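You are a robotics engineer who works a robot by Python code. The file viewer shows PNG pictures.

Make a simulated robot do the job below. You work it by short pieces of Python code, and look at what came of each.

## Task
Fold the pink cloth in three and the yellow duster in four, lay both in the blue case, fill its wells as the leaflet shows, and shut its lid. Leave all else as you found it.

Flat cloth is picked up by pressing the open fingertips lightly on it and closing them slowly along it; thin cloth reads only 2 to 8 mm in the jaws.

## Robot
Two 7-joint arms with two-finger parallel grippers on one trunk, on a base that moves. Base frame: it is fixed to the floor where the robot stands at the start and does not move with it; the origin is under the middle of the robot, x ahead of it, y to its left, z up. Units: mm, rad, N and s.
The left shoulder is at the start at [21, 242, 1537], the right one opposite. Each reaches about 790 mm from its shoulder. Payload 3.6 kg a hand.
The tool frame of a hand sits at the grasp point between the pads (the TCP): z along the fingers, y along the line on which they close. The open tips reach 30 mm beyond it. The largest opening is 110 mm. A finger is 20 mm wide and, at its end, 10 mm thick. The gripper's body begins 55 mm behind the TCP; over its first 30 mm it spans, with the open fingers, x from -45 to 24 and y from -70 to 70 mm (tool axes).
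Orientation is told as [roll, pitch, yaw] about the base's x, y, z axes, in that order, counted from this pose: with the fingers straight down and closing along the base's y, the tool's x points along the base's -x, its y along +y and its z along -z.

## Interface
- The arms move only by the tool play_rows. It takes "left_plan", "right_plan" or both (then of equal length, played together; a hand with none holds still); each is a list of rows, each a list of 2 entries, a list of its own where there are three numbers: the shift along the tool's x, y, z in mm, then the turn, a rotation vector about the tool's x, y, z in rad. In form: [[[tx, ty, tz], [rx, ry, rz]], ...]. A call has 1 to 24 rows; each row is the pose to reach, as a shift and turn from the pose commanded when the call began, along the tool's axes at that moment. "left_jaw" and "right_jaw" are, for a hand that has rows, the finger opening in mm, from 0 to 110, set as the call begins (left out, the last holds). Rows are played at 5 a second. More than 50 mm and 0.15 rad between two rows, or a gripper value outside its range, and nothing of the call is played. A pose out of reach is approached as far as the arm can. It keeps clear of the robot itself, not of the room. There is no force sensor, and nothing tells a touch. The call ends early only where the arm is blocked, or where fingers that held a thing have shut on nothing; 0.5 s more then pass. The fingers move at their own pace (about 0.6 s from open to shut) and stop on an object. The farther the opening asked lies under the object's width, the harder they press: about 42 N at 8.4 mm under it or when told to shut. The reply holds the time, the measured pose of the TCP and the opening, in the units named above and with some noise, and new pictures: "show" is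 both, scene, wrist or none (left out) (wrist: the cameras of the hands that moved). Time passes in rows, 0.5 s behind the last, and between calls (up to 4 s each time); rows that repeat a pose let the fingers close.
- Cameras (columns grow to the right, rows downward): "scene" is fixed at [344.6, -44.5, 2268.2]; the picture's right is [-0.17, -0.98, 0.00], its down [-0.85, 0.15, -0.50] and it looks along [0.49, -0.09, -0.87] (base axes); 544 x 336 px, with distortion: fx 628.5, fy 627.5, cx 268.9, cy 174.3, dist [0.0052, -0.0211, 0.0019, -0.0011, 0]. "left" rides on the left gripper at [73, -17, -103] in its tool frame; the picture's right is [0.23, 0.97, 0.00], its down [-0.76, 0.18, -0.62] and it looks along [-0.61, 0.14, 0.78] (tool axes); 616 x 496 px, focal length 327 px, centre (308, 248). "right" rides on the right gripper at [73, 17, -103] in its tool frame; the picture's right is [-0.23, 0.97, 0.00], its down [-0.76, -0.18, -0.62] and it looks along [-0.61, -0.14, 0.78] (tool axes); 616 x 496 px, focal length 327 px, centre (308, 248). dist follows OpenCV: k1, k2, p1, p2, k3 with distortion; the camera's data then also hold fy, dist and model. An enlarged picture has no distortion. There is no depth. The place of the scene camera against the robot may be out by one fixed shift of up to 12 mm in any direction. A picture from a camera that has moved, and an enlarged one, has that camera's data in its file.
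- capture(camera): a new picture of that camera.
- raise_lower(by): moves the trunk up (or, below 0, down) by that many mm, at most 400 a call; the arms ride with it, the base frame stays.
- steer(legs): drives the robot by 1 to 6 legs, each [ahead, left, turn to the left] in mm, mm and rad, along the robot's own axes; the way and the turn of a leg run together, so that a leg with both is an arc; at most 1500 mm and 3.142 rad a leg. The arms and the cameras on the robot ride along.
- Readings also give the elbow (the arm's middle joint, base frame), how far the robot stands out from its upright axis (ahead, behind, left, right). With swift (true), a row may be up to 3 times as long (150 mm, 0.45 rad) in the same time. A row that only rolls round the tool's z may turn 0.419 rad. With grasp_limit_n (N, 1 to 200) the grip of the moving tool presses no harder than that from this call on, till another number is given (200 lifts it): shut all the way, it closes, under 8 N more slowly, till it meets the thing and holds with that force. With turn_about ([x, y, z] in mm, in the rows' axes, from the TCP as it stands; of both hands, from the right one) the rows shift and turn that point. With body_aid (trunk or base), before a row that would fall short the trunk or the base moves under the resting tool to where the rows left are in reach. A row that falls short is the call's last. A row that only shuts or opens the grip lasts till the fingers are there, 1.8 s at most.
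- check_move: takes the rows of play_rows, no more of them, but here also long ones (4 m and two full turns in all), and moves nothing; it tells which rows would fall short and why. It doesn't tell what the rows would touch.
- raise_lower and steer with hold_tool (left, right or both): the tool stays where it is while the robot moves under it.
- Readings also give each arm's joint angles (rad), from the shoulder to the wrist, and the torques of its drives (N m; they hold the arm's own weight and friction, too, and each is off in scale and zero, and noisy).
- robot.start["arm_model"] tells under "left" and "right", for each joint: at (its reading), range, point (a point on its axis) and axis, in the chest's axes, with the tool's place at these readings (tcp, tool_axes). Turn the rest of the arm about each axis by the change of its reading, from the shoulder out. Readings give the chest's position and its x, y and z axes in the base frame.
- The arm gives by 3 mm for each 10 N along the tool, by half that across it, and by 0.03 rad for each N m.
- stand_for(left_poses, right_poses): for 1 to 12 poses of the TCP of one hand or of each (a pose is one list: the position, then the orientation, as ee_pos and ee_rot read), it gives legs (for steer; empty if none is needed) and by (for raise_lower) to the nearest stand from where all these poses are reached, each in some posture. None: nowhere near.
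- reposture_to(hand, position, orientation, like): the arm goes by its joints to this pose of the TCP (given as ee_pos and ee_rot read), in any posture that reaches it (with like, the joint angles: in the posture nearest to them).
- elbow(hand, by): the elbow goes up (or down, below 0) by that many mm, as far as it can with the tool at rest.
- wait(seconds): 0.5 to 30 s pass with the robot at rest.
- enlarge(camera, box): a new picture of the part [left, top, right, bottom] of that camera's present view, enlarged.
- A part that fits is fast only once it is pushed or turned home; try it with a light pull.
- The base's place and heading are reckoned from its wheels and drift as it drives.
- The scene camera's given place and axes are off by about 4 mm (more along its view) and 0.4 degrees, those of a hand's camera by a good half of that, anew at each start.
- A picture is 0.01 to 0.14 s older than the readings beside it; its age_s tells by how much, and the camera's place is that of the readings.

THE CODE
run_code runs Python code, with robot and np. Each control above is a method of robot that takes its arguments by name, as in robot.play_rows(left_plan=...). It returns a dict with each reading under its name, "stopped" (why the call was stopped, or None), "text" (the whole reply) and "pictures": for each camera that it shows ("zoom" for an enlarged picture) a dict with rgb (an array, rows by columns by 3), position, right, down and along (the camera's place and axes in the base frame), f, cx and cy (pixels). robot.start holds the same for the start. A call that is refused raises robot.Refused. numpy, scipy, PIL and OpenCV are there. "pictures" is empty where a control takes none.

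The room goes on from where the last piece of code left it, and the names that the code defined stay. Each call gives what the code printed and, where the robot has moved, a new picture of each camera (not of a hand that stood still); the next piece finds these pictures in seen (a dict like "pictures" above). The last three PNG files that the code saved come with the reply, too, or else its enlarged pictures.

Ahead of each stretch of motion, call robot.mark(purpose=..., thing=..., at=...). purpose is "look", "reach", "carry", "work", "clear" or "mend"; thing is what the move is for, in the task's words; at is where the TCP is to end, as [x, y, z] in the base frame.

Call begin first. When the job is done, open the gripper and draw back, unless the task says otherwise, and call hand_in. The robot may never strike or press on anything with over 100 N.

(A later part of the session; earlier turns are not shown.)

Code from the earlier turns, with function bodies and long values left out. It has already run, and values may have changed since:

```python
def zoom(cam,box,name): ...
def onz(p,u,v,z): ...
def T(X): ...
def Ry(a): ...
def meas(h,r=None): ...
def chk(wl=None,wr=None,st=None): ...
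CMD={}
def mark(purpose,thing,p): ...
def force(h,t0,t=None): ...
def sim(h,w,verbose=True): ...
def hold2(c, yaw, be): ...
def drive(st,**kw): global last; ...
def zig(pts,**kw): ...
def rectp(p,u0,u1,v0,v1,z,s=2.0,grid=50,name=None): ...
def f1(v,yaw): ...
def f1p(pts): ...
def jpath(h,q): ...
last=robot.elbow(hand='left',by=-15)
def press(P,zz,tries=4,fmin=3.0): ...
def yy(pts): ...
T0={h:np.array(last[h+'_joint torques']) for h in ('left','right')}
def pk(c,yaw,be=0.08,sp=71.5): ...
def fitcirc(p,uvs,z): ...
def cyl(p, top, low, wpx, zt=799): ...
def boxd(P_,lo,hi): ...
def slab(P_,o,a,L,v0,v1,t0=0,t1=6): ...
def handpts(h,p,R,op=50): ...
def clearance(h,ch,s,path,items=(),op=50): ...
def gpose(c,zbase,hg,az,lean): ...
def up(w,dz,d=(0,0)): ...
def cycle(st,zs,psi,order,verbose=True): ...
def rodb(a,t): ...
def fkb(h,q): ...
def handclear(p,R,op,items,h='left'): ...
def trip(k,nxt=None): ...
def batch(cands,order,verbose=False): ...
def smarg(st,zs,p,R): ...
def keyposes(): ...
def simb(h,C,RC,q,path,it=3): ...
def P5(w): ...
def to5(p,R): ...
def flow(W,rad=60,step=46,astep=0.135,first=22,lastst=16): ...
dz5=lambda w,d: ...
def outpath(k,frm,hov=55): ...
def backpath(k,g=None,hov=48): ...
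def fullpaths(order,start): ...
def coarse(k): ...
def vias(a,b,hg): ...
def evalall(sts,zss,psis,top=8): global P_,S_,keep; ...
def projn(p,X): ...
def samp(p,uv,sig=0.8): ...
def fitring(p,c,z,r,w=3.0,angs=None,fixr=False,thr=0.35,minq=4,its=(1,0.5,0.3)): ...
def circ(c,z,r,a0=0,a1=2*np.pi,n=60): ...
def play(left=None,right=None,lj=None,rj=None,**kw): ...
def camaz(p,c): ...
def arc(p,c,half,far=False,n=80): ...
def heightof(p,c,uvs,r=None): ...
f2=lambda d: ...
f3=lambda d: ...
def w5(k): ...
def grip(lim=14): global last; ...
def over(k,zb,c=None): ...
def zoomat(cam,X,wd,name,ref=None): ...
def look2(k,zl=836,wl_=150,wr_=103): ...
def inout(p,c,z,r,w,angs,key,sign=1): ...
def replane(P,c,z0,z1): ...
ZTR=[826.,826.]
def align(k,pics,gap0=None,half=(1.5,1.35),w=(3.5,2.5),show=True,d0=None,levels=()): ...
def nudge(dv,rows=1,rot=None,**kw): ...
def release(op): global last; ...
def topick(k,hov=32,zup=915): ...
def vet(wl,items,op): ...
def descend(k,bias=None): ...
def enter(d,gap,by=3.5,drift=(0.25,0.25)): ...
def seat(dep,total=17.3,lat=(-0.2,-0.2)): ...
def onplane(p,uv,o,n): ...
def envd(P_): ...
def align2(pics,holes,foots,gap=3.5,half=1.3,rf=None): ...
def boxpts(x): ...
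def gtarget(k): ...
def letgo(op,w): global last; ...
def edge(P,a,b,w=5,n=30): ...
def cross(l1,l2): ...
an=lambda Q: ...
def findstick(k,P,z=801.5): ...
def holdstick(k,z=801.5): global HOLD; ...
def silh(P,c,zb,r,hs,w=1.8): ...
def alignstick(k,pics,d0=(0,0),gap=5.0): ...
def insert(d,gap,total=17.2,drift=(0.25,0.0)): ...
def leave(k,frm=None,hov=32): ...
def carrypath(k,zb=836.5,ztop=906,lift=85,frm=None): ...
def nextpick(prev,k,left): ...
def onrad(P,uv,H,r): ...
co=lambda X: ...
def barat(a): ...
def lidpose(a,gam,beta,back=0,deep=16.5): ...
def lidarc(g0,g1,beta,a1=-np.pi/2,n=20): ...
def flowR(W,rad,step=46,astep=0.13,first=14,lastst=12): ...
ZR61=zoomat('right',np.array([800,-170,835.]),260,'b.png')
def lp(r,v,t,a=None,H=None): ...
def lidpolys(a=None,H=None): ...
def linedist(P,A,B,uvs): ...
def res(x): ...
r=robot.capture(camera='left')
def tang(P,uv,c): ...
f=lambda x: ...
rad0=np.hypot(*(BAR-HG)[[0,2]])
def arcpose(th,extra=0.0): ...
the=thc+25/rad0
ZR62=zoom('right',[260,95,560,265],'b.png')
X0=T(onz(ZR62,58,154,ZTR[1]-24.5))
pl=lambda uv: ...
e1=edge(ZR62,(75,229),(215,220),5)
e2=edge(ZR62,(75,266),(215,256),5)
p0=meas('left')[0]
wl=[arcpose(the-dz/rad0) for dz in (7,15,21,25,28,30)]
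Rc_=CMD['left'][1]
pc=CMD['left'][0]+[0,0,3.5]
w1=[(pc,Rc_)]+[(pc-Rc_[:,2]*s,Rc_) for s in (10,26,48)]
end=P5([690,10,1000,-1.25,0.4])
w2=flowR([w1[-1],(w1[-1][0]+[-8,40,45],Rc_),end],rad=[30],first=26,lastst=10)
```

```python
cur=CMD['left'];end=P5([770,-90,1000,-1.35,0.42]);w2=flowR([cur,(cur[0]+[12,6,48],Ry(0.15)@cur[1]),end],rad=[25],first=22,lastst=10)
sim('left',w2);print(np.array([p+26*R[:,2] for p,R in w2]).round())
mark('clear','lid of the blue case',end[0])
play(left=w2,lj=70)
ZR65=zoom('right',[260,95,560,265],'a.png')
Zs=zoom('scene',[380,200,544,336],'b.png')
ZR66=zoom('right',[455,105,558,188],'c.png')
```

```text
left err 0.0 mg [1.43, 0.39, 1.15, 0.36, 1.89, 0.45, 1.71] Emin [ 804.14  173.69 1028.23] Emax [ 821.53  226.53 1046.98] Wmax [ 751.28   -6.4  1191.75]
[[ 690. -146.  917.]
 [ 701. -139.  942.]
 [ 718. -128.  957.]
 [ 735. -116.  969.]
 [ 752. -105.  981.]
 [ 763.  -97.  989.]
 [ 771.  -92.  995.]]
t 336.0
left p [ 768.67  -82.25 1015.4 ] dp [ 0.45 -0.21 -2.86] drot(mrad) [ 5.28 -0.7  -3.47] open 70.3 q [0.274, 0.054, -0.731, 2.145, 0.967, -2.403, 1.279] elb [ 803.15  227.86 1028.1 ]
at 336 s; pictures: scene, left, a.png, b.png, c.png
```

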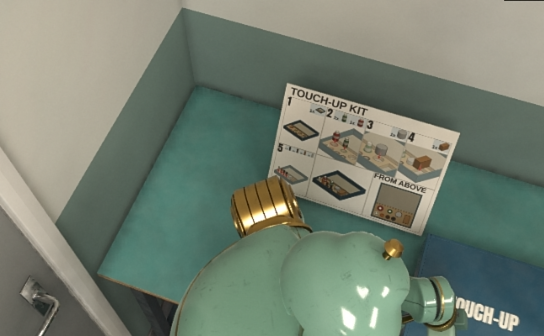

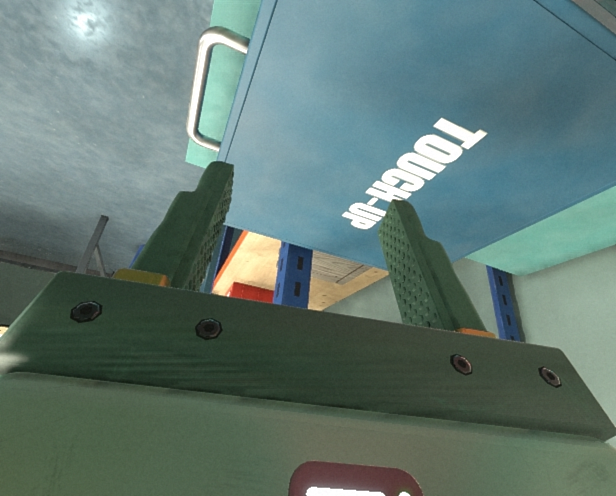

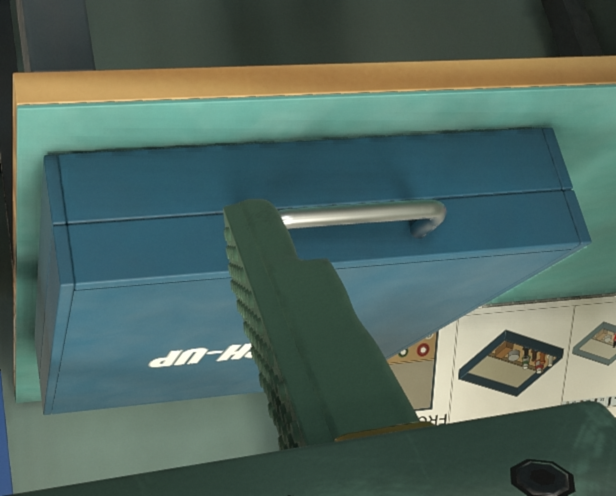

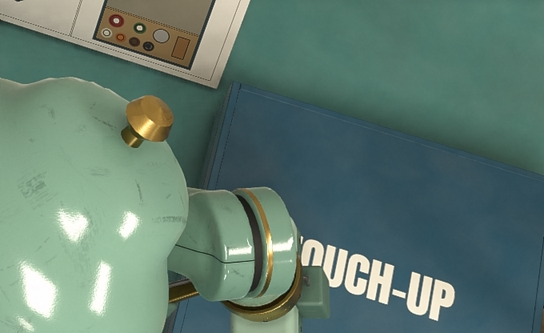

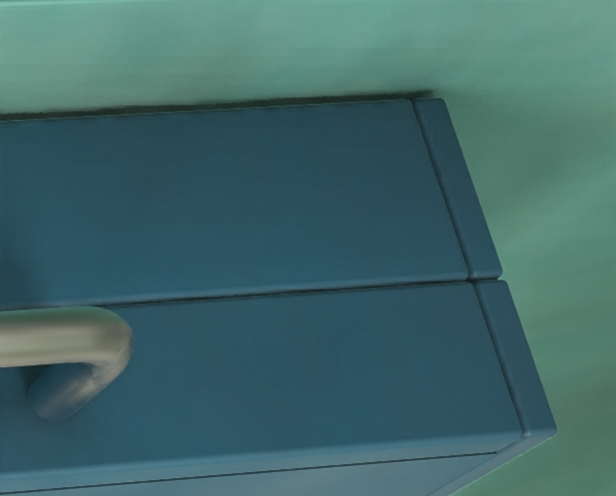

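Request:
hand_in()

```text
Handed in.
```

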